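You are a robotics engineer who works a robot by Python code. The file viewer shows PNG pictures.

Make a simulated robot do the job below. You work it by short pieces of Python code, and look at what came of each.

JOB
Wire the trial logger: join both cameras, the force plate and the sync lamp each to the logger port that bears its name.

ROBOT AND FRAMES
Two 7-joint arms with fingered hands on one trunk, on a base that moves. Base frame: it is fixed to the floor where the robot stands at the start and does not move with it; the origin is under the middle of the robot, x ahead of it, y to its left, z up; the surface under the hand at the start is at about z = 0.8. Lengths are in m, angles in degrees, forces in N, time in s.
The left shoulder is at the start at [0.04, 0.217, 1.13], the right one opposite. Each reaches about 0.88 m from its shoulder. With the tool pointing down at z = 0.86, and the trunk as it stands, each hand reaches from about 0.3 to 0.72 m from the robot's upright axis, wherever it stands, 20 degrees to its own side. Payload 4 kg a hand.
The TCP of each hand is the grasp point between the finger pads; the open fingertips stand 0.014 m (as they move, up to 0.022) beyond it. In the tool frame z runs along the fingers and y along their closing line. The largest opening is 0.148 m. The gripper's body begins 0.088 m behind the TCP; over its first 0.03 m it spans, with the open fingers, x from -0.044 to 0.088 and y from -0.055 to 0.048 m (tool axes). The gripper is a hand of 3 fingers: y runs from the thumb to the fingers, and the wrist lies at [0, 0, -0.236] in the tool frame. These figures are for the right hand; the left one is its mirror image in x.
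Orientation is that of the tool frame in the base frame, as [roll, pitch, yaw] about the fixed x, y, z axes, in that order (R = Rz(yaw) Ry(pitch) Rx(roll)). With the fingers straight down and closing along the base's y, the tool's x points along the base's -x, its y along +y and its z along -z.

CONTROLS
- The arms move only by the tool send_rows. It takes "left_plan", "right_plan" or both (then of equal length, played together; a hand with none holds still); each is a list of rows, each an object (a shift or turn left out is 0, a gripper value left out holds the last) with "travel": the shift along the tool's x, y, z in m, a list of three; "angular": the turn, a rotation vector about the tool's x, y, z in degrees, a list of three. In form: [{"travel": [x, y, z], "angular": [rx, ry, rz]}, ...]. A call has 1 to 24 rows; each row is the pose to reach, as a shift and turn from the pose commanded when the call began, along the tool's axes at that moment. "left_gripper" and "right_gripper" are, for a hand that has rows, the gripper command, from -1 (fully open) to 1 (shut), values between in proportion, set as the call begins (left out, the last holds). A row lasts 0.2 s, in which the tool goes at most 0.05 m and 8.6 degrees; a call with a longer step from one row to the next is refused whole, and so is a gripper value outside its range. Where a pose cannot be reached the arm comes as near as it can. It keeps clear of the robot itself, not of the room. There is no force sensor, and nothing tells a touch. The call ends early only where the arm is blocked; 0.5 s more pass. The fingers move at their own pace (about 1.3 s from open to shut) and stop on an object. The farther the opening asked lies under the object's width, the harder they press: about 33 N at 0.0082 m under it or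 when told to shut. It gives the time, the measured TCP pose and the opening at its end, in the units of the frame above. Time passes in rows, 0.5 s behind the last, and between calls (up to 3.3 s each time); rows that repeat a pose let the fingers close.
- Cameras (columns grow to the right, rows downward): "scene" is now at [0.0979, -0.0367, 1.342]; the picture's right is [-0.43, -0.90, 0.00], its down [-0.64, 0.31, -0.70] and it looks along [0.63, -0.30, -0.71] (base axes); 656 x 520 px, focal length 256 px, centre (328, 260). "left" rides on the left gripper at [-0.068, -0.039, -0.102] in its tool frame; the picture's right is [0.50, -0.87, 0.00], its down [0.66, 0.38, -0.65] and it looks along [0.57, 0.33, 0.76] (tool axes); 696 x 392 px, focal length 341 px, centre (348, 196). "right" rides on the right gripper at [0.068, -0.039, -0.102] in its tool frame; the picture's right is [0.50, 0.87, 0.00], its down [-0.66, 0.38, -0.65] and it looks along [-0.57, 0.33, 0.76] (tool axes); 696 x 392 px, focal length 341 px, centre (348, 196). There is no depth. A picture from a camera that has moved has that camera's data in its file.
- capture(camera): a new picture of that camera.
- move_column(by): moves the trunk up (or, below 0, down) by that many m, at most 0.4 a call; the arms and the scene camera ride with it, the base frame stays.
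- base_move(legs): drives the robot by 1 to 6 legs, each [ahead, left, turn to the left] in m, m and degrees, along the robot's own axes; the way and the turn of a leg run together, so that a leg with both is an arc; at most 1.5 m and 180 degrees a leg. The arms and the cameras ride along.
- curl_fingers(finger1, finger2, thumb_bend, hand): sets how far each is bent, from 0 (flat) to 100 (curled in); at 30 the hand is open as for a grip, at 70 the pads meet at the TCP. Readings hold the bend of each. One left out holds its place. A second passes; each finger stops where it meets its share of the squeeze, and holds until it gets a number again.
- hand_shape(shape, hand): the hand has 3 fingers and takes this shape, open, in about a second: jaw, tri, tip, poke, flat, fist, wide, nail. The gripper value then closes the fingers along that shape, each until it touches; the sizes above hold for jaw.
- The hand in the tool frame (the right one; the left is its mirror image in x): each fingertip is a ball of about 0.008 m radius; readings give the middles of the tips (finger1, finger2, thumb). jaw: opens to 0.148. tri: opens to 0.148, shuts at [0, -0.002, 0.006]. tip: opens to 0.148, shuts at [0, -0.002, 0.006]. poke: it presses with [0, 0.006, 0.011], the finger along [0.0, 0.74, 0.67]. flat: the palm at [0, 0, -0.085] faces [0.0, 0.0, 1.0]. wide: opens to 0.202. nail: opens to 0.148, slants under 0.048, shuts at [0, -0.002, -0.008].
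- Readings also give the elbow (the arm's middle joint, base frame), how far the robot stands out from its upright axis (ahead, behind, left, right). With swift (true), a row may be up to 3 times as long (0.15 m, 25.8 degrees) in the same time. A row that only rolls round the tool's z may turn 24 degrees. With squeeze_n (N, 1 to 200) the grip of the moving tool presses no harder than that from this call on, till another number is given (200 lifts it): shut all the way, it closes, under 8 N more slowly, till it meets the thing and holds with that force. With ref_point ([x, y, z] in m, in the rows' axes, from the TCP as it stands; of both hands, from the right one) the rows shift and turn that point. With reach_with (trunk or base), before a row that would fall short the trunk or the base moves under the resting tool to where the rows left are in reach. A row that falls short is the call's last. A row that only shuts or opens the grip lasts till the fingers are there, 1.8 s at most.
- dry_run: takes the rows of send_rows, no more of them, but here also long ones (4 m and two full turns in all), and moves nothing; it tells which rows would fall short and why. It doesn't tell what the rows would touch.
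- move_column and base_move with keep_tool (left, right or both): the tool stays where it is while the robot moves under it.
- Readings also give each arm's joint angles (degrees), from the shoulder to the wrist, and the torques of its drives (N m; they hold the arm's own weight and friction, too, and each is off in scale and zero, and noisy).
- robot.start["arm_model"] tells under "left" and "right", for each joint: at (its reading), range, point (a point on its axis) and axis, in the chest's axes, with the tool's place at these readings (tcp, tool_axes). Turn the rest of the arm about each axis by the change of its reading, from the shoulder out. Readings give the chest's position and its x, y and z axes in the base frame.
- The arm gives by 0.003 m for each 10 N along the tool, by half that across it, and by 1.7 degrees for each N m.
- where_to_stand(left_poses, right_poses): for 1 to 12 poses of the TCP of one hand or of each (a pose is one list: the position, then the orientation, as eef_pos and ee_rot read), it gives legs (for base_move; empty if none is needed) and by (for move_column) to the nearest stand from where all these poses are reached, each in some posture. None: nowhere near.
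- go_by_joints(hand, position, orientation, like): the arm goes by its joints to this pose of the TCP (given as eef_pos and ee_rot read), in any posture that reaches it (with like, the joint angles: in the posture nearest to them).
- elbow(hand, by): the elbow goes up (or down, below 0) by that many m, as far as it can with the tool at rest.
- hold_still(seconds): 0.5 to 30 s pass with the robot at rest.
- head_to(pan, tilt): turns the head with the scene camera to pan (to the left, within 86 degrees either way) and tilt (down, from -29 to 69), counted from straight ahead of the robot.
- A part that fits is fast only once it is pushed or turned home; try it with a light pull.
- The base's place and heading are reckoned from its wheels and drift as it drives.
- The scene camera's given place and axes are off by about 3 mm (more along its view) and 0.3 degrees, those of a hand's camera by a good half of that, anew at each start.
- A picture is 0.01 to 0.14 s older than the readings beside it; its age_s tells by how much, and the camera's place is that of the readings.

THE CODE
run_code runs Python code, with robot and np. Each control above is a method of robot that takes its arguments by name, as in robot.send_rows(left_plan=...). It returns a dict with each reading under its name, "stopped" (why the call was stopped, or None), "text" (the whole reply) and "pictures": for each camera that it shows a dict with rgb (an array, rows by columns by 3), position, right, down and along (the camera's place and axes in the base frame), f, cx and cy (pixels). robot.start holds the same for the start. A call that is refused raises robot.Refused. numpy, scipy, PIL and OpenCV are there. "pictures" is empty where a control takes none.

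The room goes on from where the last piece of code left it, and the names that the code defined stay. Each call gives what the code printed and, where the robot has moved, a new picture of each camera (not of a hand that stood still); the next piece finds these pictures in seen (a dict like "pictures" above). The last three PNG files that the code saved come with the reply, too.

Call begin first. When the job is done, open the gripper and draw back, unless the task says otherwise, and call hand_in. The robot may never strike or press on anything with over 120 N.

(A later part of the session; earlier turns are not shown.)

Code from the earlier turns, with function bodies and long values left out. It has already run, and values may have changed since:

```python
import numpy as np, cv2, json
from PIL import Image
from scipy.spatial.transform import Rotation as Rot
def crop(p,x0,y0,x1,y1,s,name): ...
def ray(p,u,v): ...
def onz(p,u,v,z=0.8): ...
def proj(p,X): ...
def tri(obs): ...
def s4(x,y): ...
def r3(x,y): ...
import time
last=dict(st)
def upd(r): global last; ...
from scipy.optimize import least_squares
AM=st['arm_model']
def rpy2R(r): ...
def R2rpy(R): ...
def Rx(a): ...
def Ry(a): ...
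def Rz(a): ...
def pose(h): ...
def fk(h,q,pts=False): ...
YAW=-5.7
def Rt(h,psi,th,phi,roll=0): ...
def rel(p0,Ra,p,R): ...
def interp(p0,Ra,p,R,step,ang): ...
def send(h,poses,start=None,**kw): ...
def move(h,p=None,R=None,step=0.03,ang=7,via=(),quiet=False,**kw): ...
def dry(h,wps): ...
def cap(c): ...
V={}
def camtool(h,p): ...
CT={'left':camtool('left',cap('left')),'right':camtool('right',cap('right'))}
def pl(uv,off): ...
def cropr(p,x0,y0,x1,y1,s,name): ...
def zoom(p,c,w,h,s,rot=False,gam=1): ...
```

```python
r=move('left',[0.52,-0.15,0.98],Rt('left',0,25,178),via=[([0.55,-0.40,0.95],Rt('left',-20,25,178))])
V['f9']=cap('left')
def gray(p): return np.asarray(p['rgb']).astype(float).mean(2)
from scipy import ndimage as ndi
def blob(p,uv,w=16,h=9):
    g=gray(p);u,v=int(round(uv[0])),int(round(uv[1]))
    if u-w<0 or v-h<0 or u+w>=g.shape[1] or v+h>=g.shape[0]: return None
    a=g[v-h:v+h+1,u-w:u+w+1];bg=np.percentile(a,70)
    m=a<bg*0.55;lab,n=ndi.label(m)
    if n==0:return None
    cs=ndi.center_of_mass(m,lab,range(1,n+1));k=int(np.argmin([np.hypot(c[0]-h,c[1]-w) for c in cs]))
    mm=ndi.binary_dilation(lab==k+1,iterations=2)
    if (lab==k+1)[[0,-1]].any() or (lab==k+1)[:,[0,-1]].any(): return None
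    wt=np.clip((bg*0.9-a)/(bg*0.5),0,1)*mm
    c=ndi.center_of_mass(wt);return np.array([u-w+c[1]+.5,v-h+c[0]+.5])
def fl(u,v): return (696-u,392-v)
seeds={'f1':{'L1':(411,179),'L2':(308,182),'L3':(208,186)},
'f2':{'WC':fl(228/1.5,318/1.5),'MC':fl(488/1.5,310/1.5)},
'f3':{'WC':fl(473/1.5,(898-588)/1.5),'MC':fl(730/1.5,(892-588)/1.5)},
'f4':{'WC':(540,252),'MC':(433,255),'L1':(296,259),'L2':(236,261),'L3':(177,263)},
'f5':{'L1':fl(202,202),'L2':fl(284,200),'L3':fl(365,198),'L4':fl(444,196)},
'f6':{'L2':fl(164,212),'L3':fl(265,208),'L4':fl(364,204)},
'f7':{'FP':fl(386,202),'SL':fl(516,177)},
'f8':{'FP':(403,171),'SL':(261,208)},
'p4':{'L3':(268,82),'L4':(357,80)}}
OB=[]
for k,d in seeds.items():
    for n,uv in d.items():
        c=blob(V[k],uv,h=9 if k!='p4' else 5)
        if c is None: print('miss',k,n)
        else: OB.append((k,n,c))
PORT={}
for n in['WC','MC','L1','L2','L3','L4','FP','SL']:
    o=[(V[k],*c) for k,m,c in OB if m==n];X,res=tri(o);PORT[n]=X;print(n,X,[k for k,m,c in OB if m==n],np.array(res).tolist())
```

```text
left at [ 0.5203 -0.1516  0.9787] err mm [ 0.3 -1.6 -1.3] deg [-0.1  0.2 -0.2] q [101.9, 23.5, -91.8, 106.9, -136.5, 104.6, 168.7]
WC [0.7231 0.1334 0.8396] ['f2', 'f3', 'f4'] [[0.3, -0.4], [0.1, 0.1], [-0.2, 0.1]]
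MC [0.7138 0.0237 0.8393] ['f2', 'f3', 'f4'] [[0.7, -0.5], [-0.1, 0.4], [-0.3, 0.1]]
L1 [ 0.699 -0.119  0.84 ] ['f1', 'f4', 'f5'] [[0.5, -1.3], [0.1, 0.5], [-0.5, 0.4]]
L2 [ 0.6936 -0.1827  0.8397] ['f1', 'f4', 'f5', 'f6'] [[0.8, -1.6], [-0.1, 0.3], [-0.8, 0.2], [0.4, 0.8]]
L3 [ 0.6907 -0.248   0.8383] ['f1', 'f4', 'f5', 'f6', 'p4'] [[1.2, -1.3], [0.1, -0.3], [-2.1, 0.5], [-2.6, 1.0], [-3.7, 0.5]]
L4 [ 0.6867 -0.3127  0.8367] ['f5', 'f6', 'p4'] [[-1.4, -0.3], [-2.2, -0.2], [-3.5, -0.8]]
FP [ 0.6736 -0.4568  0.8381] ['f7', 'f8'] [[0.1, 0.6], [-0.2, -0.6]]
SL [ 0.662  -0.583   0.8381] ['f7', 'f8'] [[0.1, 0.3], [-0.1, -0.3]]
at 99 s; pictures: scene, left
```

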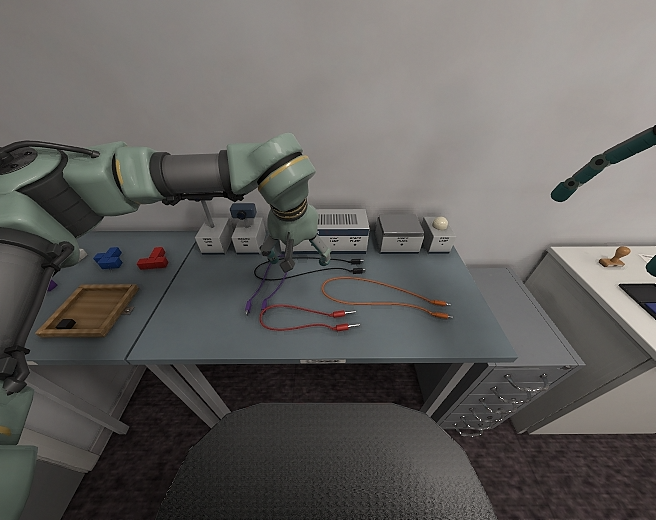

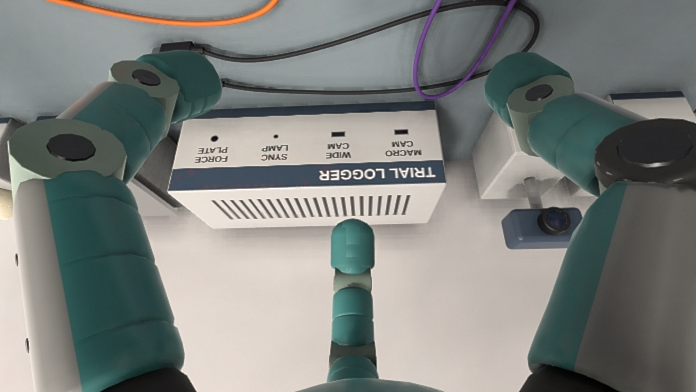

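```python
def look(h):
    upd(robot.hold_still(seconds=0.5));p=cap(h);p=dict(p);p['eef']=pose(h);p['q']=list(last[h+'_joint angles']);p['hand']=h;return p
def campose(h,target,dist,R):
    # TCP so that the camera axis hits target at dist
    return np.array(target)-R@(CT[h]['position']+CT[h]['along']*dist)
tg=np.array([0.692,-0.215,0.84])
lst=[(0,10,150,0.28),(20,20,120,0.27),(-30,35,120,0.27),(-20,45,70,0.26),(0,60,40,0.26),(0,70,0,0.24),(0,55,0,0.22),(-25,75,0,0.25),(10,60,-40,0.26),(0,45,-80,0.27)]
for i,(ps,th,ph,d) in enumerate(lst):
    R=Rt('left',ps,th,ph);p=campose('left',tg,d,R)
    tips=np.array(last['left_fingertips'])@R.T+p
    print(i,p,'min z',tips[:,2].min().round(3),'max x',tips[:,0].max().round(3),'cam',p+R@CT['left']['position'],'wrist',p-R[:,2]*0.236)
```

```text
0 [ 0.5884 -0.1511  0.9319] min z 0.917 max x 0.623 cam [ 0.5089 -0.1053  1.0212] wrist [ 0.5477 -0.1471  1.1644]
1 [ 0.5917 -0.1514  0.9189] min z 0.893 max x 0.622 cam [ 0.5058 -0.105   1.0017] wrist [ 0.5135 -0.1714  1.1406]
2 [ 0.6619 -0.087   0.8951] min z 0.856 max x 0.714 cam [0.6268 0.0197 0.9565] wrist [ 0.552  -0.0081  1.0884]
3 [ 0.6902 -0.1172  0.9294] min z 0.898 max x 0.736 cam [ 0.6726 -0.0283  1.0199] wrist [ 0.5398 -0.0448  1.0963]
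4 [ 0.6521 -0.1511  0.9491] min z 0.92 max x 0.683 cam [ 0.5979 -0.0955  1.0508] wrist [ 0.4487 -0.1308  1.0671]
5 [ 0.6451 -0.2106  0.9423] min z 0.902 max x 0.666 cam [ 0.5756 -0.2029  1.0495] wrist [ 0.4244 -0.1886  1.023 ]
6 [ 0.6779 -0.2139  0.9316] min z 0.894 max x 0.705 cam [ 0.6384 -0.2092  1.0533] wrist [ 0.4855 -0.1947  1.0669]
7 [ 0.639  -0.1839  0.946 ] min z 0.905 max x 0.677 cam [ 0.5714 -0.1428  1.0468] wrist [ 0.443  -0.0675  1.0071]
8 [ 0.6504 -0.2783  0.9488] min z 0.918 max x 0.682 cam [ 0.5953 -0.3314  1.0514] wrist [ 0.4466 -0.2936  1.0668]
9 [ 0.6225 -0.3067  0.9241] min z 0.888 max x 0.664 cam [ 0.5529 -0.3756  1.0065] wrist [ 0.4564 -0.2901  1.091 ]
at 99 s; pictures: none, as the robot has not moved
```

```python
lst=[(0,10,150,0.28),(20,20,120,0.27),(0,40,90,0.30),(0,62,40,0.29),(0,70,0,0.26),(0,58,0,0.27),(-25,75,0,0.27),(10,60,-40,0.28),(0,45,-80,0.28)]
for i,(ps,th,ph,d) in enumerate(lst):
    R=Rt('left',ps,th,ph);p=campose('left',tg,d,R)
    tips=np.array(last['left_fingertips'])@R.T+p
    assert tips[:,0].max()<0.665 or tips[:,2].min()>0.925,(i,tips)
    r=move('left',p,R)
    V[f'c{i}']=look('left')
Image.fromarray(np.vstack([np.hstack([np.asarray(V[f'c{i+j}']['rgb']) for j in range(3)]) for i in(0,3,6)])).resize((1566,882)).save('a.png')
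```

```text
left at [ 0.5898 -0.1503  0.9329] err mm [1.4 0.8 1. ] deg [0.  0.  0.1] q [99.1, 16.1, -97.4, 74.6, -119.3, 98.8, 118.2]
left at [ 0.592  -0.1492  0.9175] err mm [ 0.3  2.2 -1.4] deg [0.3 0.  0.1] q [100.4, 14.6, -103.1, 82.4, -128.1, 96.2, 119.6]
Traceback (most recent call last):
  File "code16", line 6, in <module>
    assert tips[:,0].max()<0.665 or tips[:,2].min()>0.925,(i,tips)
           ^^^^^^^^^^^^^^^^^^^^^^^^^^^^^^^^^^^^^^^^^^^^^^
AssertionError: (2, array([[ 0.592 , -0.055 ,  0.8977],
       [ 0.6252, -0.1298,  0.9319],
       [ 0.67  , -0.0629,  0.9649]]))
at 103 s; pictures: scene, left
```

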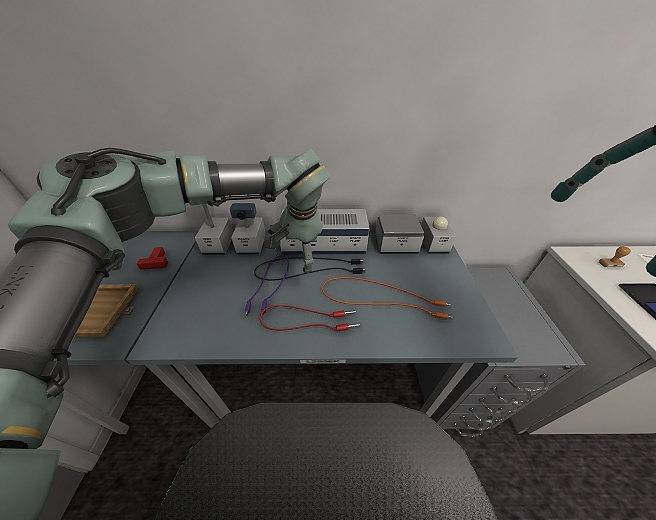

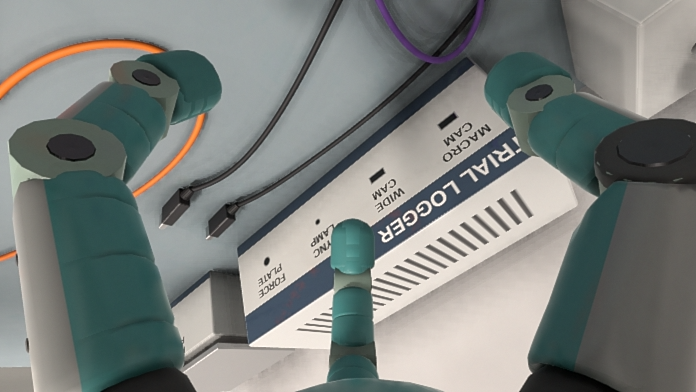

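```python
lst[2]=(10,42,85,0.29)
for i,(ps,th,ph,d) in enumerate(lst):
    if i<2: continue
    R=Rt('left',ps,th,ph);p=campose('left',tg,d,R)
    tips=np.array(last['left_fingertips'])@R.T+p
    if not all(t[0]<0.66 or t[2]>0.94 for t in tips): print('skip',i,tips);continue
    r=move('left',p,R)
    V[f'c{i}']=look('left')
Image.fromarray(np.vstack([np.hstack([np.asarray(V.get(f'c{i+j}',V['c0'])['rgb']) for j in range(3)]) for i in(0,3,6)])).resize((1566,882)).save('a.png')
```

```text
left at [ 0.6125 -0.1092  0.9337] err mm [-0.4 -0.8 -0. ] deg [-0.3 -0.1 -0.2] q [107.0, 22.0, -116.7, 103.2, -147.6, 82.6, 103.7]
left at [ 0.6395 -0.1376  0.9724] err mm [ 2.8 -0.7  1.1] deg [0.3 0.8 0.4] q [123.4, 6.3, -146.4, 107.8, -163.6, 63.6, 99.0]
left at [ 0.6387 -0.1447  0.9736] err mm [ 3.3 64.9 13.9] deg [-32.2  10.7  15.4] q [123.5, 4.5, -147.2, 107.6, -164.4, 64.5, 97.5]
left at [ 0.658  -0.2138  0.9773] err mm [-0.4 -1.9 -1.2] deg [0.1 0.2 0. ] q [118.9, 1.0, -137.3, 93.6, -148.2, 60.6, 44.3]
left at [ 0.6515 -0.2043  0.9736] err mm [ 22.2 -26.2  11. ] deg [ 4.1 12.4 18.7] q [117.6, 5.8, -138.3, 100.2, -164.1, 61.2, 50.9]
left at [ 0.6429 -0.2863  0.967 ] err mm [-0.1  1.   2. ] deg [-0.1  0.2 -0.2] q [113.7, -13.1, -133.8, 79.6, -142.0, 74.7, -0.1]
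left at [ 0.6162 -0.3135  0.9278] err mm [-1.1 -0.9 -2.5] deg [-0.  -0.3  0.1] q [110.7, -9.4, -127.5, 78.4, -129.4, 64.4, -54.4]
at 118 s; pictures: scene, left, a.png
```

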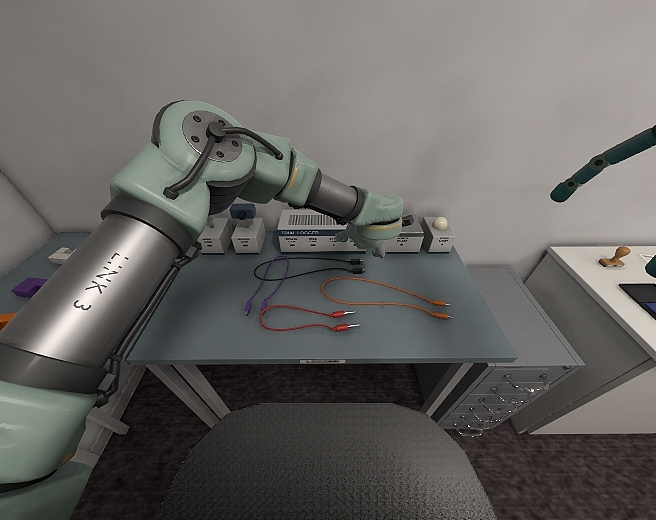

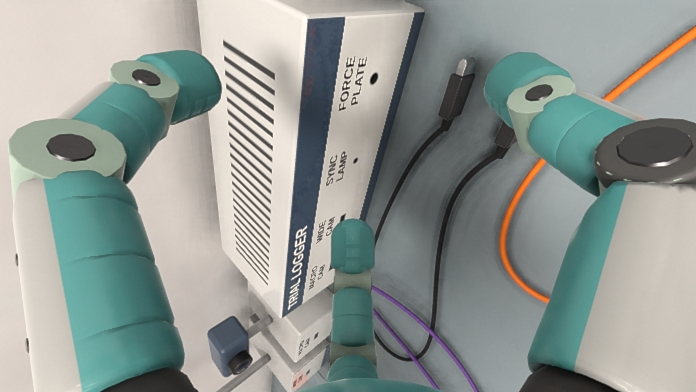

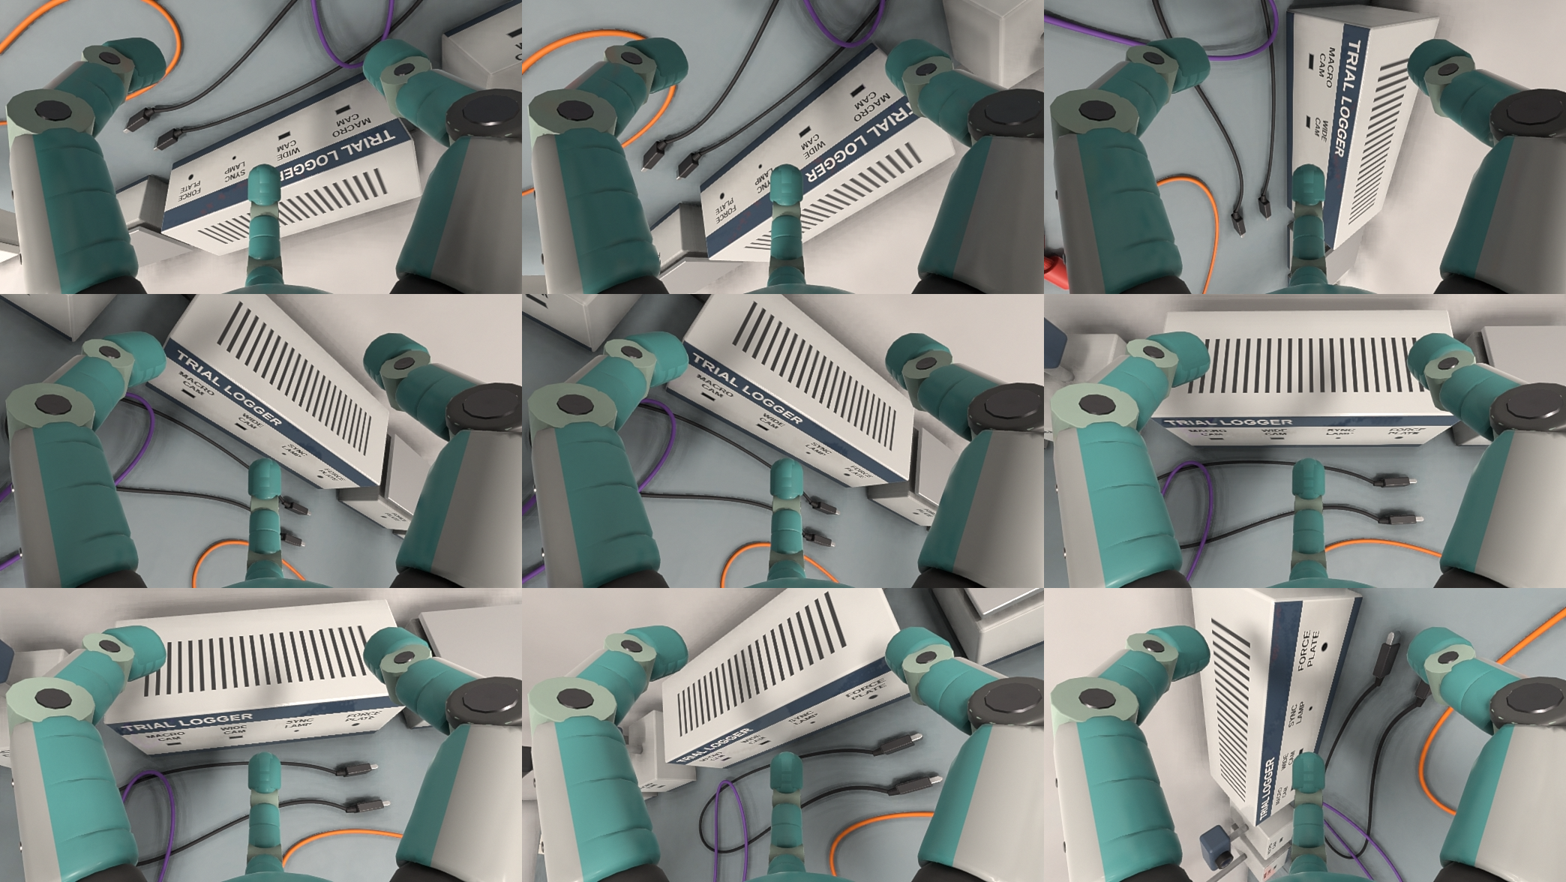

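```python
E1=Rz(YAW)[:,0];E2=Rz(YAW)[:,1];E3=np.array([0,0,1.])
HE={'left':np.zeros(6),'right':np.zeros(6),'scene':np.zeros(6)}
def corr(p,x):
    C=np.stack([p['right'],p['down'],p['along']],1);U,_,Wt=np.linalg.svd(C);C=U@Wt
    C2=C@Rot.from_rotvec(np.radians(x[3:6])).as_matrix()
    q=dict(p);q['position']=np.array(p['position'])+C@x[:3]*1e-3;q['right'],q['down'],q['along']=C2.T;return q
def rect(p,X,a,b,wa,wb,res=0.00025):
    s=np.arange(-wa,wa+1e-9,res);t=np.arange(-wb,wb+1e-9,res)
    G=np.array(X)+s[None,:,None]*a+t[:,None,None]*b
    uv=proj(p,G)-0.5
    return cv2.remap(np.asarray(p['rgb']).astype(np.uint8),uv[...,0].astype(np.float32),uv[...,1].astype(np.float32),cv2.INTER_CUBIC),s,t
def findport(p,X,name):
    wa=0.013 if name in('WC','MC','L1','L2') else 0.009
    im,s,t=rect(p,X,-E2,-E3,wa,0.009)
    a=im.astype(float).mean(2);bg=np.percentile(a,75)
    border=np.concatenate([im[-1],im[:,0],im[:,-1]]).astype(float)
    if bg<60 or (border.max(1)-border.min(1)>30).mean()>0.05 or (border.mean(1)<0.5*bg).mean()>0.03: return None
    m=a<bg*0.62;lab,n=ndi.label(m)
    if n==0:return None
    cs=ndi.center_of_mass(m,lab,range(1,n+1));k=int(np.argmin([np.hypot(c[0]-len(t)/2,c[1]-len(s)/2) for c in cs]));mk=lab==k+1
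    if mk[[0,-1]].any() or mk[:,[0,-1]].any() or mk.sum()<60: return None
    wt=np.clip((bg*0.85-a)/(bg*0.4),0,1)*ndi.binary_dilation(mk,iterations=4)
    c=ndi.center_of_mass(wt)
    Y=np.array(X)-E2*np.interp(c[1],range(len(s)),s)-E3*np.interp(c[0],range(len(t)),t)
    return proj(p,Y)
names=['WC','MC','L1','L2','L3','L4','FP','SL']
for k in V: V[k].setdefault('hand','left')
def collect():
    OB=[]
    for k,p in V.items():
        pc=corr(p,HE[p['hand']])
        for n in names:
            uv=proj(pc,PORT[n]);d=PORT[n]-pc['position']
            if not(10<uv[0]<686 and 10<uv[1]<382) or d@pc['along']<0 or d@E1/np.linalg.norm(d)<0.2 or np.linalg.norm(d)>0.42: continue
            c=findport(pc,PORT[n],n)
            if c is not None: OB.append((k,n,c))
    return OB
def BA(OB,show=True):
    def f(x):
        P=dict(zip(names,x[12:].reshape(-1,3)));he={'left':x[:6],'right':x[6:12]}
        cc={k:corr(V[k],he[V[k]['hand']]) for k in set(o[0] for o in OB)}
        r=[proj(cc[k],P[n])-c for k,n,c in OB]
        return np.concatenate(r+[x[:3]/4,x[3:6]/0.4,x[6:9]/4,x[9:12]/0.4])
    x0=np.concatenate([HE['left'],HE['right']]+[PORT[n] for n in names])
    s=least_squares(f,x0,loss='soft_l1',f_scale=0.5,x_scale=np.r_[np.ones(12),np.ones(24)*1e-3])
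    HE['left'],HE['right']=s.x[:6],s.x[6:12]
    for n,X in zip(names,s.x[12:].reshape(-1,3)):PORT[n]=X
    r=f(s.x)[:2*len(OB)].reshape(-1,2)
    if show:
        print(HE,'rms',np.sqrt((r**2).mean()))
        for k in V:
            l=[(n,np.round(rr,1).tolist()) for (kk,n,c),rr in zip(OB,r) if kk==k]
            if l:print(k,l)
        for n in names:print(n,PORT[n])
OB=collect();BA(OB,False);OB=collect();BA(OB)
```

```text
{'left': array([-1.7574,  1.6417, -0.3141, -0.0677, -0.0614,  0.1   ]), 'right': array([-0., -0., -0.,  0., -0., -0.]), 'scene': array([0., 0., 0., 0., 0., 0.])} rms 0.6748186097872076
p4 [('L2', [-0.7, -0.2]), ('L3', [-0.2, -0.3]), ('L4', [-0.1, -0.3])]
f1 [('L1', [-0.6, -1.6]), ('L2', [0.1, -1.6]), ('L3', [0.4, -1.5])]
f2 [('WC', [0.1, -0.3]), ('MC', [0.3, -0.4])]
f3 [('WC', [-0.0, 0.4]), ('MC', [-0.1, 0.7])]
f4 [('WC', [-0.1, -0.1]), ('MC', [-0.3, -0.2]), ('L1', [-0.1, 0.1]), ('L2', [-0.1, 0.2]), ('L3', [-0.3, 0.2])]
f5 [('L1', [-1.5, -0.1]), ('L2', [-1.3, -0.1]), ('L3', [-1.5, -0.1]), ('L4', [-1.5, -0.1])]
f6 [('L2', [-0.3, 0.4]), ('L3', [-0.4, 0.3]), ('L4', [-0.5, 0.1])]
f7 [('FP', [0.1, 0.6]), ('SL', [0.1, 0.3])]
f8 [('FP', [-0.1, -0.5]), ('SL', [-0.1, -0.3])]
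f9 [('L1', [0.6, 0.1]), ('L2', [0.6, 0.0]), ('L3', [0.4, 0.1]), ('L4', [0.3, -0.0])]
c0 [('L1', [0.6, -2.0]), ('L2', [0.4, -1.8]), ('L3', [0.1, -1.5]), ('L4', [0.2, -1.4])]
c1 [('L1', [0.3, 0.4]), ('L2', [0.1, 0.3]), ('L3', [-0.2, 0.4]), ('L4', [-0.3, 0.3])]
c2 [('L1', [0.7, 0.2]), ('L2', [0.5, 0.0])]
c3 [('L1', [0.3, -0.2]), ('L2', [0.4, -0.1]), ('L3', [0.5, -0.2]), ('L4', [0.4, -0.4])]
c4 [('L1', [0.3, -1.6]), ('L2', [0.2, -1.5]), ('L3', [0.2, -1.5]), ('L4', [-0.0, -1.6])]
c5 [('L1', [-0.1, 0.5]), ('L2', [0.2, 0.5]), ('L3', [-0.0, 0.3]), ('L4', [-0.1, 0.2])]
c6 [('L1', [-0.3, 1.2]), ('L2', [-0.0, 1.3]), ('L3', [-0.3, 1.0]), ('L4', [-0.5, 0.9])]
c7 [('L1', [0.3, 0.4]), ('L2', [0.5, 0.5]), ('L3', [0.8, 0.3]), ('L4', [1.0, 0.2])]
c8 [('L3', [-1.0, 0.3]), ('L4', [-0.9, 0.3])]
WC [0.7236 0.1312 0.8415]
MC [0.7143 0.0214 0.8411]
L1 [ 0.6998 -0.1217  0.8414]
L2 [ 0.6939 -0.1853  0.8413]
L3 [ 0.6882 -0.2491  0.8412]
L4 [ 0.6825 -0.3128  0.8409]
FP [ 0.673  -0.4587  0.84  ]
SL [ 0.6615 -0.5853  0.8398]
at 118 s; pictures: none, as the robot has not moved
```

```python
for k in V:
    p=V[k]
    if 'eef' in p:
        q,Q=p['eef'];C=np.stack([p['right'],p['down'],p['along']],1)
        C0=np.stack([CT['left'][a] for a in('right','down','along')],1)
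        print(k,Q.T@(p['position']-q),Rot.from_matrix(Q.T@C@C0.T).as_rotvec(degrees=True))
for i in range(3):
    p=look('left');print(p['position'],p['along'],last['left_eef_pos'],last['left_ee_rot'],last['chest position'])
# rectified faces
ims=[]
for k,n,w in[('f5','L2',0.2),('f2','MC',0.07),('f3','WC',0.07)]:
    im,s,t=rect(corr(V[k],HE['left']),PORT[n],-E2,-E3,w,0.07,0.0005);ims.append(im)
A=np.hstack(ims);Image.fromarray(A).save('a.png');print(A.shape)
```

```text
c0 [-0.0673 -0.0395 -0.1031] [-0.0805 -0.0901  0.0946]
c1 [-0.0679 -0.039  -0.1028] [-0.1181  0.005   0.0371]
c2 [-0.0687 -0.0393 -0.1037] [-0.2511 -0.0258  0.0762]
c3 [-0.068  -0.0387 -0.1035] [-0.1456 -0.0755  0.1441]
c4 [-0.0665 -0.0382 -0.1042] [-0.0883  0.0323  0.098 ]
c5 [-0.0685 -0.0381 -0.1036] [-0.0477 -0.0286 -0.0035]
c6 [-0.0684 -0.0393 -0.103 ] [-0.0104 -0.0545  0.1442]
c7 [-0.0675 -0.0377 -0.1027] [ 0.0016 -0.0718  0.1334]
c8 [-0.0672 -0.0393 -0.1037] [-0.2036  0.0306  0.0133]
[ 0.5449 -0.3832  1.0107] [ 0.5178  0.5965 -0.6133] [0.6167, -0.3132, 0.9283] [142.3, 27.3, 115.1] [-0.0246, -0.1625, 1.1212]
[ 0.5449 -0.3832  1.0107] [ 0.5179  0.5964 -0.6133] [0.6166, -0.3132, 0.9283] [142.3, 27.3, 115.0] [-0.0246, -0.1625, 1.1212]
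[ 0.5448 -0.3832  1.0106] [ 0.5179  0.5965 -0.6133] [0.6166, -0.3132, 0.9283] [142.3, 27.3, 115.0] [-0.0246, -0.1625, 1.1212]
(281, 1363, 3)
at 120 s; pictures: scene, a.png
```

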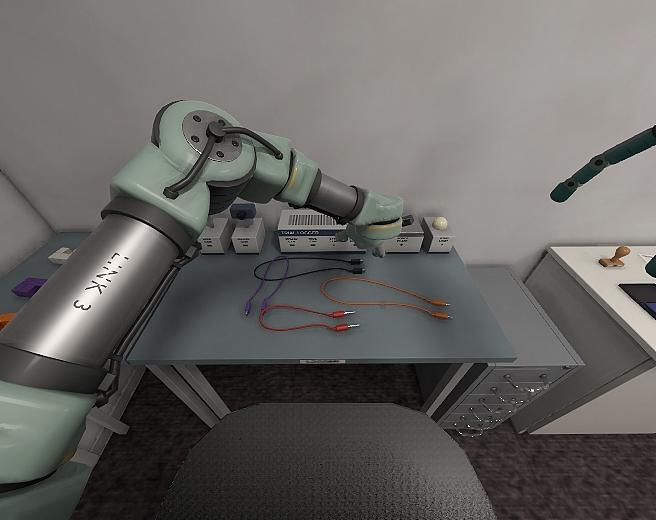

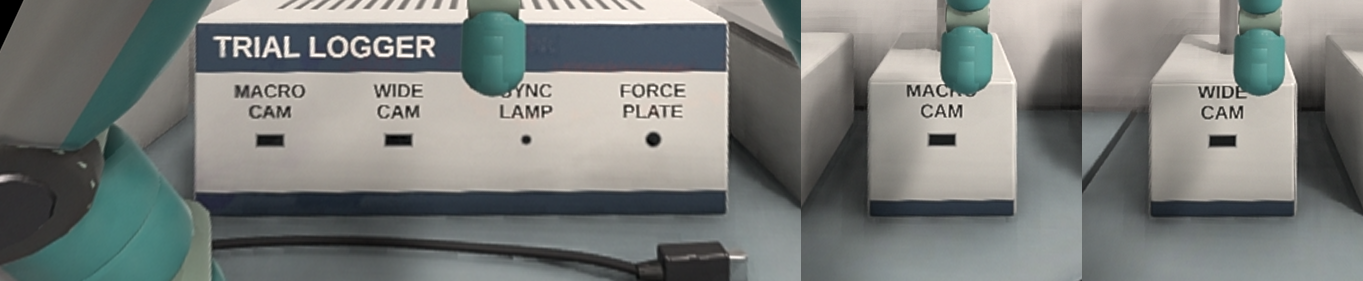

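```python
YAW=-5.05;E1=Rz(YAW)[:,0];E2=Rz(YAW)[:,1];ZT=0.8037
def ik(h,p,R,q0,w=0.002):
    rg=np.array(AM[h]['range']);mid=rg.mean(1);hw=(rg[:,1]-rg[:,0])/2
    def f(q):
        X,RR=fk(h,q)
        return np.r_[(X-p)*10,Rot.from_matrix(RR@R.T).as_rotvec()*3,w*10*((q-mid)/hw)**3]
    s=least_squares(f,np.clip(q0,rg[:,0]+1,rg[:,1]-1),bounds=(rg[:,0],rg[:,1]),x_scale=50,max_nfev=60)
    e=np.linalg.norm(s.fun[:6]);m=np.minimum(s.x-rg[:,0],rg[:,1]-s.x).min()
    return s.x,e,m
def sols(h,p,R,n=14,seed=0):
    rs=np.random.RandomState(seed);rg=np.array(AM[h]['range']);out=[]
    for i in range(n):
        q,e,m=ik(h,np.array(p),R,rs.uniform(rg[:,0]*.8,rg[:,1]*.8))
        if e<0.01 and not any(np.abs(q-o[0]).max()<8 for o in out): out.append((q,m))
    return sorted(out,key=lambda o:-o[1])
t0=time.time()
for nm,h,p,R in[('ins L2','left',PORT['L2']-0.03*E1,Rt('left',0,28,0)),('ins WC','left',PORT['WC']-0.03*E1,Rt('left',0,28,0)),('pick purple','left',[0.5,-0.01,0.815],Rt('left',180,28,0)),('pick black','left',[0.62,-0.31,0.815],Rt('left',-90,28,0)),('pick red','left',[0.45,-0.24,0.815],Rt('left',-80,28,0)),('ins FP','right',PORT['FP']-0.03*E1,Rt('right',0,28,0)),('pick red','right',[0.45,-0.24,0.815],Rt('right',-80,28,0)),('pick or','right',[0.47,-0.5,0.815],Rt('right',-100,28,0))]:
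    print(nm,h)
    for q,m in sols(h,p,R):print('   ',np.round(q),round(m),'elbow',fk(h,q,True)[2][3])
print(time.time()-t0)
```

```text
ins L2 left
    [  92.    9. -109.   67. -127.   71.  -13.] 32 elbow [0.3984 0.0472 1.1231]
    [  80.   11.  -86.   67.   82.  -87. -155.] 17 elbow [0.3937 0.0556 1.0636]
    [ 54. -10. -19.  67. 141. 116. -77.] 13 elbow [ 0.3303 -0.0504  0.935 ]
    [  52.  -18.   -5.   67.   24. -114.  169.] 3 elbow [ 0.3136 -0.089   0.934 ]
ins WC left
    [  86.   44.  -98.   70. -121.   64.  -46.] 43 elbow [0.3338 0.2576 1.1008]
    [  58.   -3.   37.   70.   18. -114.  125.] 20 elbow [0.3536 0.0208 0.9491]
    [ 70. -12.  65.  70. -12. -99. 101.] 11 elbow [ 0.3706 -0.0328  1.0098]
    [  54.   29.  -23.   70.   69. -105.  162.] 10 elbow [0.3253 0.1933 0.955 ]
    [ 91. -14. 106.  70. -50. -72.  75.] 9 elbow [ 0.3863 -0.0423  1.1173]
    [  95.   43. -115.   70.  100.  -54.  168.] 4 elbow [0.3394 0.2499 1.1343]
pick purple left
    [  88.   23. -108.   59. -106.  118.  114.] 39 elbow [0.3887 0.132  1.1003]
    [  82.   24.  -94.   59.  150. -129.   23.] 14 elbow [0.3844 0.1376 1.0719]
    [ 95. -22. 126.  59.  19. 108.  59.] 1 elbow [ 0.3663 -0.0986  1.1342]
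    [  94.  -23.  124.   59.  -90. -109.  -51.] 0 elbow [ 0.3653 -0.1012  1.1301]
pick black left
pick red left
    [  82.   24.  -97.  102. -116.   63.  -78.] 42 elbow [0.3834 0.1398 1.0687]
    [ 71.  24. -82. 102.  97. -77. 138.] 34 elbow [0.3707 0.1406 1.0151]
    [ 58.  20. -62. 102.  97. -98. 140.] 32 elbow [0.3451 0.1211 0.9453]
    [  38.   -1.  -27.  102.  163.  145. -149.] 1 elbow [0.273  0.0109 0.8491]
ins FP right
    [  90.   32. -104.   74. -126.   66.  -28.] 38 elbow [ 0.297  -0.5814  1.1125]
    [  51.   -2.    7.   74.  135.  120. -107.] 21 elbow [ 0.2924 -0.3976  0.9145]
    [  51.   -1.    4.   74.   38. -120.  156.] 16 elbow [ 0.2915 -0.4051  0.9138]
    [  52.   -8.   17.   74.   25. -118.  146.] 15 elbow [ 0.2975 -0.3647  0.9219]
    [103. -23. 132.  74. -74. -47.  74.] 0 elbow [ 0.3415 -0.2911  1.1797]
    [  84.   33.  -93.   74.   87.  -74. -172.] 0 elbow [ 0.2928 -0.5844  1.0848]
pick red right
    [  89.   -1. -108.   83.  126. -123.  -34.] 22 elbow [ 0.357  -0.3825  1.108 ]
    [  96.   -3. -118.   83. -124.  110.   69.] 20 elbow [ 0.3564 -0.3675  1.1434]
pick or right
    [  88.   31. -106.   85.  120. -122.  -43.] 41 elbow [ 0.3016 -0.5736  1.1045]
    [  96.   28. -121.   85. -128.  108.   62.] 26 elbow [ 0.3097 -0.5594  1.1442]
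    [  45.  -19.   20.   85.   -1. -150. -114.] 4 elbow [ 0.2682 -0.2993  0.8965]
    [ 46. -20.  22.  85.  57. 146. -55.] 3 elbow [ 0.2689 -0.2934  0.8996]
23.73866319656372
at 120 s; pictures: none, as the robot has not moved
```

```python
r=move('left',[0.47,0.12,1.02],Rt('left',0,28,0),via=[([0.55,-0.2,1.02],Rt('left',0,28,-30))])
p=np.array([0.42,-0.48,1.08]);R=Rt('right',0,15,0)
q,e,m=ik('right',p,R,np.array([100,32,-104,100,-126,80,-28.]));print(q,e,m)
r=upd(robot.go_by_joints(hand='right',position=p.tolist(),orientation=R2rpy(R).tolist(),like=q.tolist()))
print(r['text'])
```

```text
left at [0.4721 0.122  1.0217] err mm [2.1 2.  1.7] deg [-0.  -0.  -0.4] q [134.2, 65.8, -121.4, 126.5, -120.1, 86.6, -25.6]
[ 122.2357   53.5071  -98.3055  110.0821 -114.8757  111.8556  -40.84  ] 4.9948378859755413e-05 33.91786982513861
time: 130.4
left_eef_pos: [0.4721, 0.1219, 1.0218]
left_ee_rot: [-165.1, 24.0, -152.2]
left_grip_width: 0.089
left_shape: fingers
left_bend: [42.0, 52.0, 43.0]
left_fingertips: [[-0.0518, 0.0296, 0.0063], [0.0363, 0.0193, 0.0061], [-0.0001, -0.0598, 0.0052]]
left_joint angles: [135.5, 65.6, -122.9, 126.6, -119.6, 85.9, -25.2]
left_joint torques: [10.28, -7.55, 5.8, -1.31, -0.41, -0.26, 0.02]
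left_elbow: [0.1937, 0.3606, 1.2328]
right_eef_pos: [0.4204, -0.4799, 1.0797]
right_ee_rot: [-172.3, -13.0, -35.9]
right_grip_width: 0.1479
right_shape: jaw
right_bend: [30.0, 30.0, 30.0]
right_fingertips: [[0.0715, 0.0405, 0.0057], [-0.0716, 0.0411, 0.0055], [-0.0002, -0.0817, 0.0066]]
right_joint angles: [121.9, 53.7, -96.8, 110.9, -115.7, 113.4, -40.7]
right_joint torques: [18.4, -5.12, 7.16, -1.42, -0.11, -0.18, 0.08]
right_elbow: [0.1679, -0.674, 1.2468]
trunk travel left (down, up): [-0.291, 0.214]
robot x, y, heading: [-0.0241, -0.156, -5.4]
stands out: [0.551, 0.276, 0.614, 0.562]
chest position: [-0.0243, -0.1595, 1.1203]
chest axes: [[0.9955, -0.0952, -0.0036], [0.0952, 0.9955, -0.0002], [0.0036, -0.0002, 1.0]]
head pan, tilt: [-0.1, 42.1]
at 130 s; pictures: scene, right, left
```

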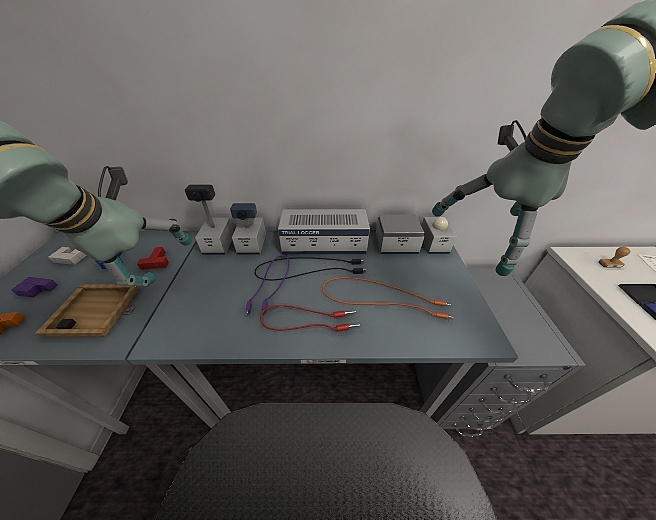

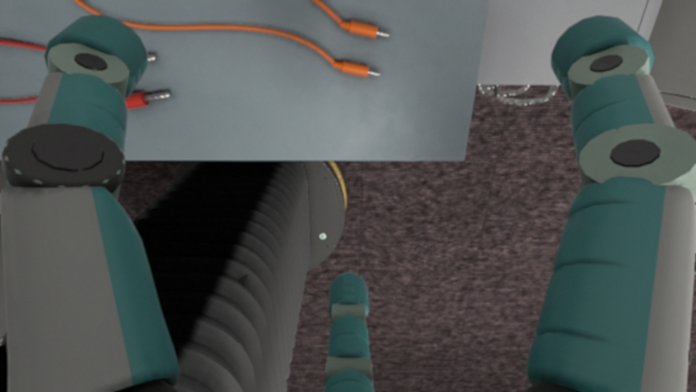

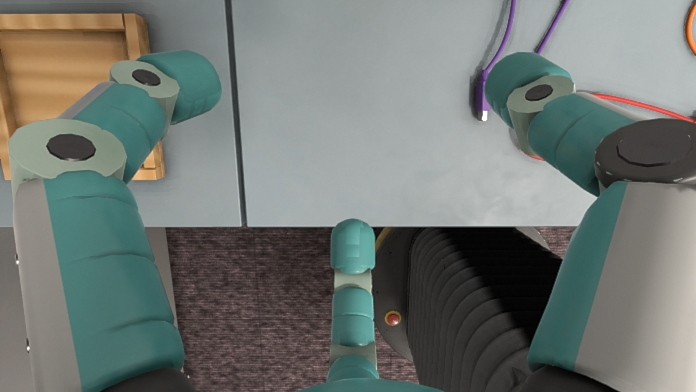

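```python
upd(robot.curl_fingers(finger1=42,finger2=48,thumb_bend=42,hand='right'))
lst=[((0.678,-0.40),0,52,0,0.27,0.04),((0.668,-0.52),0,52,0,0.27,0.04),((0.678,-0.42),0,45,60,0.28,0.0),((0.678,-0.40),0,45,-10,0.28,0.04),((0.678,-0.40),-10,38,-85,0.29,0),((0.668,-0.52),-10,20,-125,0.26,0),((0.668,-0.52),0,22,-178,0.22,0),((0.678,-0.385),0,22,-178,0.22,0),((0.688,-0.25),10,22,-178,0.22,0)]
for i,(xy,ps,th,ph,d,back) in enumerate(lst):
    R=Rt('right',ps,th,ph);p=campose('right',np.r_[xy,0.84]-E1*back,d,R)
    tips=np.array(last['right_fingertips'])@R.T+p
    if not all((t-PORT['FP'])@E1<-0.028 or t[2]>0.94 for t in tips): print('skip',i,tips);continue
    r=move('right',p,R)
    V[f'r{i}']=look('right')
Image.fromarray(np.vstack([np.hstack([np.asarray(V.get(f'r{i+j}',V['c0'])['rgb']) for j in range(3)]) for i in(0,3,6)])).resize((1566,882)).save('a.png')
OB=collect();BA(OB,False);OB=collect();BA(OB)
```

```text
right at [ 0.6147 -0.3953  0.9807] err mm [-2.2  1.4 -0.1] deg [0.1 0.  0.3] q [95.6, 38.9, -96.7, 107.4, -161.5, 82.5, -4.3]
right at [ 0.6078 -0.5198  0.9808] err mm [ 0.9 -3.1  0. ] deg [ 0.2  0.2 -0.3] q [94.4, 53.9, -95.3, 104.7, -152.4, 68.3, -13.6]
right at [ 0.6464 -0.3253  0.9541] err mm [ 0.6  2.1 -2.5] deg [-0.6 -0.2 -0.2] q [104.8, 22.8, -112.9, 93.4, -144.8, 71.8, -54.5]
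right at [ 0.6307 -0.4186  0.9918] err mm [ 0.2 -2.6  0.9] deg [0.1 0.  0.3] q [96.8, 38.7, -93.3, 98.2, -148.4, 81.0, -6.4]
right at [ 0.5842 -0.4879  0.937 ] err mm [-0.4  1.7 -1.1] deg [ 0.1 -0.1 -0.3] q [84.3, 46.1, -81.1, 102.7, -156.5, 95.5, 63.7]
right at [ 0.5676 -0.5704  0.9112] err mm [-0.6 -0.9 -0.3] deg [-0.  -0.1 -0.1] q [80.9, 48.1, -72.0, 83.9, -143.6, 103.3, 75.8]
right at [ 0.5818 -0.5117  0.8755] err mm [-1.4  1.1 -0.8] deg [ 0.1  0.2 -0. ] q [72.7, 42.5, -64.4, 85.8, -149.3, 102.5, 123.7]
right at [ 0.594  -0.3782  0.8772] err mm [ 0.8 -0.4  0.9] deg [-0.1 -0.2  0. ] q [78.7, 29.4, -75.0, 87.4, -151.3, 103.7, 140.3]
right at [ 0.6051 -0.258   0.8773] err mm [ 1.8 -0.4  1. ] deg [ 0.1  0.2 -0.2] q [81.1, 15.8, -79.0, 80.1, -148.2, 100.2, 139.9]
{'left': array([-1.9105,  1.495 , -0.7338, -0.0791, -0.0295,  0.0869]), 'right': array([ 0.0471,  1.8202, -2.3086,  0.0666, -0.1265, -0.0365]), 'scene': array([0., 0., 0., 0., 0., 0.])} rms 0.7782688834004966
p4 [('L2', [-0.4, 0.0]), ('L3', [0.2, -0.1]), ('L4', [0.6, -0.1])]
f1 [('L1', [-0.4, -1.6]), ('L2', [0.3, -1.6]), ('L3', [0.6, -1.6])]
f2 [('WC', [0.1, -0.3]), ('MC', [0.4, -0.4])]
f3 [('WC', [-0.0, 0.4]), ('MC', [-0.1, 0.7])]
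f4 [('WC', [-0.2, -0.1]), ('MC', [-0.4, -0.2]), ('L1', [0.1, -0.1]), ('L2', [0.0, 0.0]), ('L3', [-0.2, -0.0])]
f5 [('L1', [-1.5, -0.1]), ('L2', [-1.4, -0.1]), ('L3', [-1.6, -0.1]), ('L4', [-1.8, -0.1])]
f6 [('L2', [-0.7, 0.5]), ('L3', [-0.9, 0.3]), ('L4', [-1.1, 0.2])]
f7 [('FP', [-1.8, 0.9]), ('SL', [-0.3, 0.6])]
f8 [('FP', [-1.3, -0.4]), ('SL', [-0.1, -0.1])]
f9 [('L1', [0.7, 0.2]), ('L2', [0.7, 0.1]), ('L3', [0.4, 0.1]), ('L4', [0.0, 0.1])]
c0 [('L1', [0.5, -2.0]), ('L2', [0.4, -1.8]), ('L3', [0.2, -1.5]), ('L4', [0.0, -1.3])]
c1 [('L1', [0.3, 0.4]), ('L2', [0.1, 0.4]), ('L3', [-0.1, 0.4]), ('L4', [-0.4, 0.4])]
c2 [('L1', [0.6, 0.2]), ('L2', [0.5, 0.1])]
c3 [('L1', [0.2, -0.0]), ('L2', [0.3, -0.1]), ('L3', [0.4, -0.2]), ('L4', [0.5, -0.3])]
c4 [('L1', [0.2, -1.4]), ('L2', [0.1, -1.4]), ('L3', [0.1, -1.6]), ('L4', [0.0, -1.6])]
c5 [('L1', [-0.1, 0.6]), ('L2', [0.2, 0.6]), ('L3', [0.0, 0.3]), ('L4', [0.1, 0.2])]
c6 [('L1', [-0.3, 1.4]), ('L2', [-0.0, 1.3]), ('L3', [-0.3, 1.0]), ('L4', [-0.3, 0.8])]
c7 [('L1', [0.4, 0.5]), ('L2', [0.6, 0.6]), ('L3', [1.0, 0.2]), ('L4', [1.5, 0.0])]
c8 [('L3', [-0.9, 0.1]), ('L4', [-0.8, -0.2])]
r0 [('L4', [-0.4, -0.2]), ('FP', [-0.3, -0.2])]
r1 [('FP', [0.7, 0.6])]
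r2 [('L4', [-2.4, -1.9]), ('FP', [-1.4, -0.7])]
r4 [('FP', [-0.5, 0.5])]
r5 [('L4', [-0.0, -0.3]), ('FP', [-0.0, 0.3]), ('SL', [-0.7, 0.1])]
r6 [('FP', [-0.4, -1.0]), ('SL', [1.3, -0.8])]
r7 [('L3', [1.6, 0.2]), ('L4', [1.7, 0.2]), ('FP', [2.2, 1.7])]
r8 [('L1', [-0.2, 0.4]), ('L2', [-0.0, 0.2]), ('L3', [-0.1, 0.1]), ('L4', [0.4, -0.2])]
WC [0.7231 0.1313 0.8416]
MC [0.7139 0.0215 0.8412]
L1 [ 0.6998 -0.1215  0.8412]
L2 [ 0.694  -0.1852  0.8412]
L3 [ 0.6884 -0.2492  0.8409]
L4 [ 0.6826 -0.3133  0.8407]
FP [ 0.6691 -0.4578  0.842 ]
SL [ 0.6594 -0.583   0.8411]
at 155 s; pictures: scene, right, a.png
```

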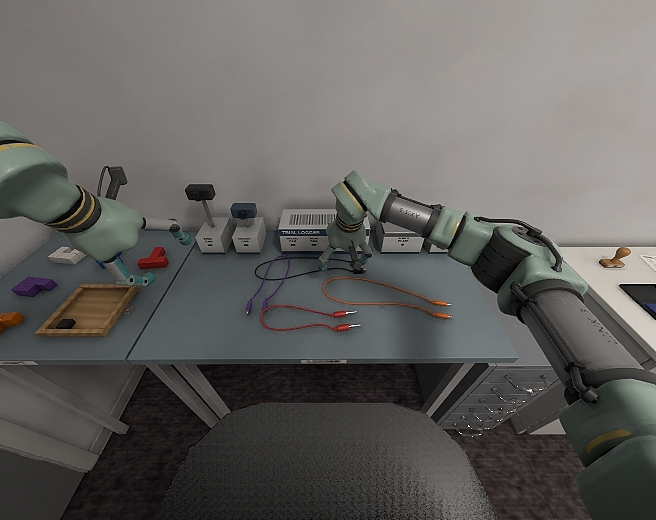

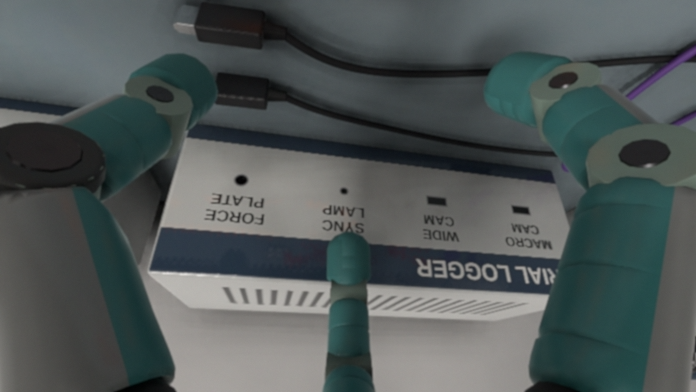

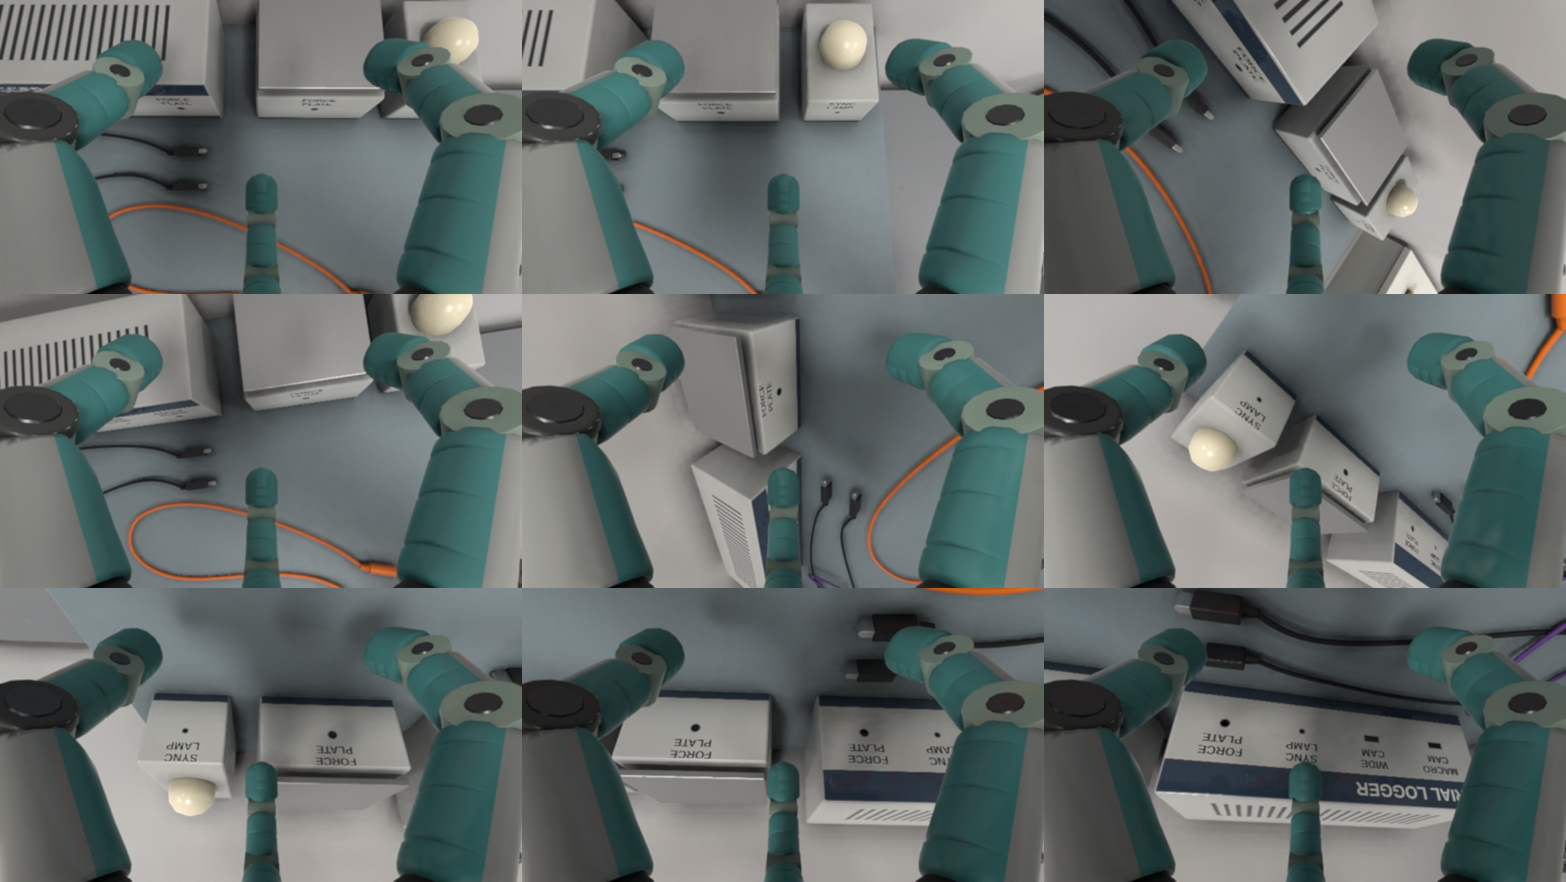

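```python
from PIL import ImageDraw
YAW=-5.1;E1=Rz(YAW)[:,0];E2=Rz(YAW)[:,1]
r=move('right',[0.50,-0.40,0.98],Rt('right',0,25,-90),via=[([0.55,-0.30,0.95],Rt('right',10,22,-178))])
r=move('right',[0.48,-0.40,0.98],Rt('right',0,25,0))
def C(p): return corr(p,HE[p['hand']])
def grid(p,X,a,b,wa,wb,ppm=12,tick=5,marks=(),gam=1.0,gain=1.0):
    # rectified view on plane through X; picture right = a, picture down = b ; labels in mm from X
    im,s,t=rect(p,X,np.array(a),np.array(b),wa,wb,1e-3/ppm)
    if gam!=1 or gain!=1: im=np.clip(255*gain*(im/255.)**gam,0,255).astype(np.uint8)
    I=Image.fromarray(im).convert('RGBA');O=Image.new('RGBA',I.size,(0,0,0,0));d=ImageDraw.Draw(O)
    for m in range(-200,201,tick):
        x=(m*1e-3+wa)*1e3*ppm;y=(m*1e-3+wb)*1e3*ppm;col=(255,255,0,150) if m==0 else (0,255,255,45)
        if 0<=x<I.size[0]: d.line([x,0,x,I.size[1]],fill=col);d.text((x+2,0),str(m),fill=(255,255,0,255))
        if 0<=y<I.size[1]: d.line([0,y,I.size[0],y],fill=col);d.text((0,y),str(m),fill=(255,255,0,255))
    for M in marks:
        o=np.array(p['position']);n=np.cross(a,b);M=np.array(M);Y=o+(M-o)*((np.array(X)-o)@n)/((M-o)@n)
        x=((Y-X)@a+wa)*1e3*ppm;y=((Y-X)@b+wb)*1e3*ppm;d.ellipse([x-4,y-4,x+4,y+4],outline=(0,255,0,255))
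    return np.asarray(Image.alpha_composite(I,O).convert('RGB'))
def save(a,n='a.png'): Image.fromarray(a).save(n)
def plugframe(p,tip,rear,z):
    T=onz(p,*tip,z);B=onz(p,*rear,z);d=(T-B)/np.linalg.norm(T-B);return T,d
def azi(d): return np.degrees(np.arctan2(d[1],d[0]))-YAW
def lat(d): 
    l=np.cross(E3,d);return l/np.linalg.norm(l)
u4=lambda x,y:(174+x/4,40+y/4)
PL={}
PL['R1']=plugframe(C(V['p2']),u4(815,548),u4(440,611),ZT+0.007)
PL['R2']=plugframe(C(V['p2']),u4(853,760),u4(482,829),ZT+0.007)
PL['O1']=plugframe(C(V['p3']),u4(1183,667),u4(903,613),ZT+0.005)
PL['O2']=plugframe(C(V['p3']),u4(1135,877),u4(857,823),ZT+0.005)
PL['B1']=plugframe(C(V['p4']),u4(858,424),u4(622,440),ZT+0.012)
PL['P1']=plugframe(C(V['p1']),(174+446/4,936/4),(174+437/4,680/4),ZT+0.012)
ims=[]
for n,k in[('R2','p2'),('O1','p3'),('P1','p1')]:
    T,d=PL[n];print(n,T,azi(d))
    ims.append(grid(C(V[k]),T-d*0.03,d,-lat(d),0.04,0.012,16))
save(np.vstack(ims))
```

```text
right at [ 0.5005 -0.402   0.981 ] err mm [ 0.5 -2.   1. ] deg [-0.2  0.   0.4] q [102.7, 42.8, -93.0, 112.9, -133.7, 99.8, 69.6]
right at [ 0.4805 -0.3987  0.9789] err mm [ 0.5  1.3 -1.1] deg [-0.  -0.3 -0.3] q [114.2, 42.6, -108.3, 117.9, -125.7, 87.5, -8.7]
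R2 [ 0.4215 -0.2811  0.8107] -80.03916903874364
O1 [ 0.4577 -0.5257  0.8087] -101.66937572923841
P1 [ 0.4749 -0.0072  0.8157] 180.24959327053708
at 162 s; pictures: scene, right, a.png
```

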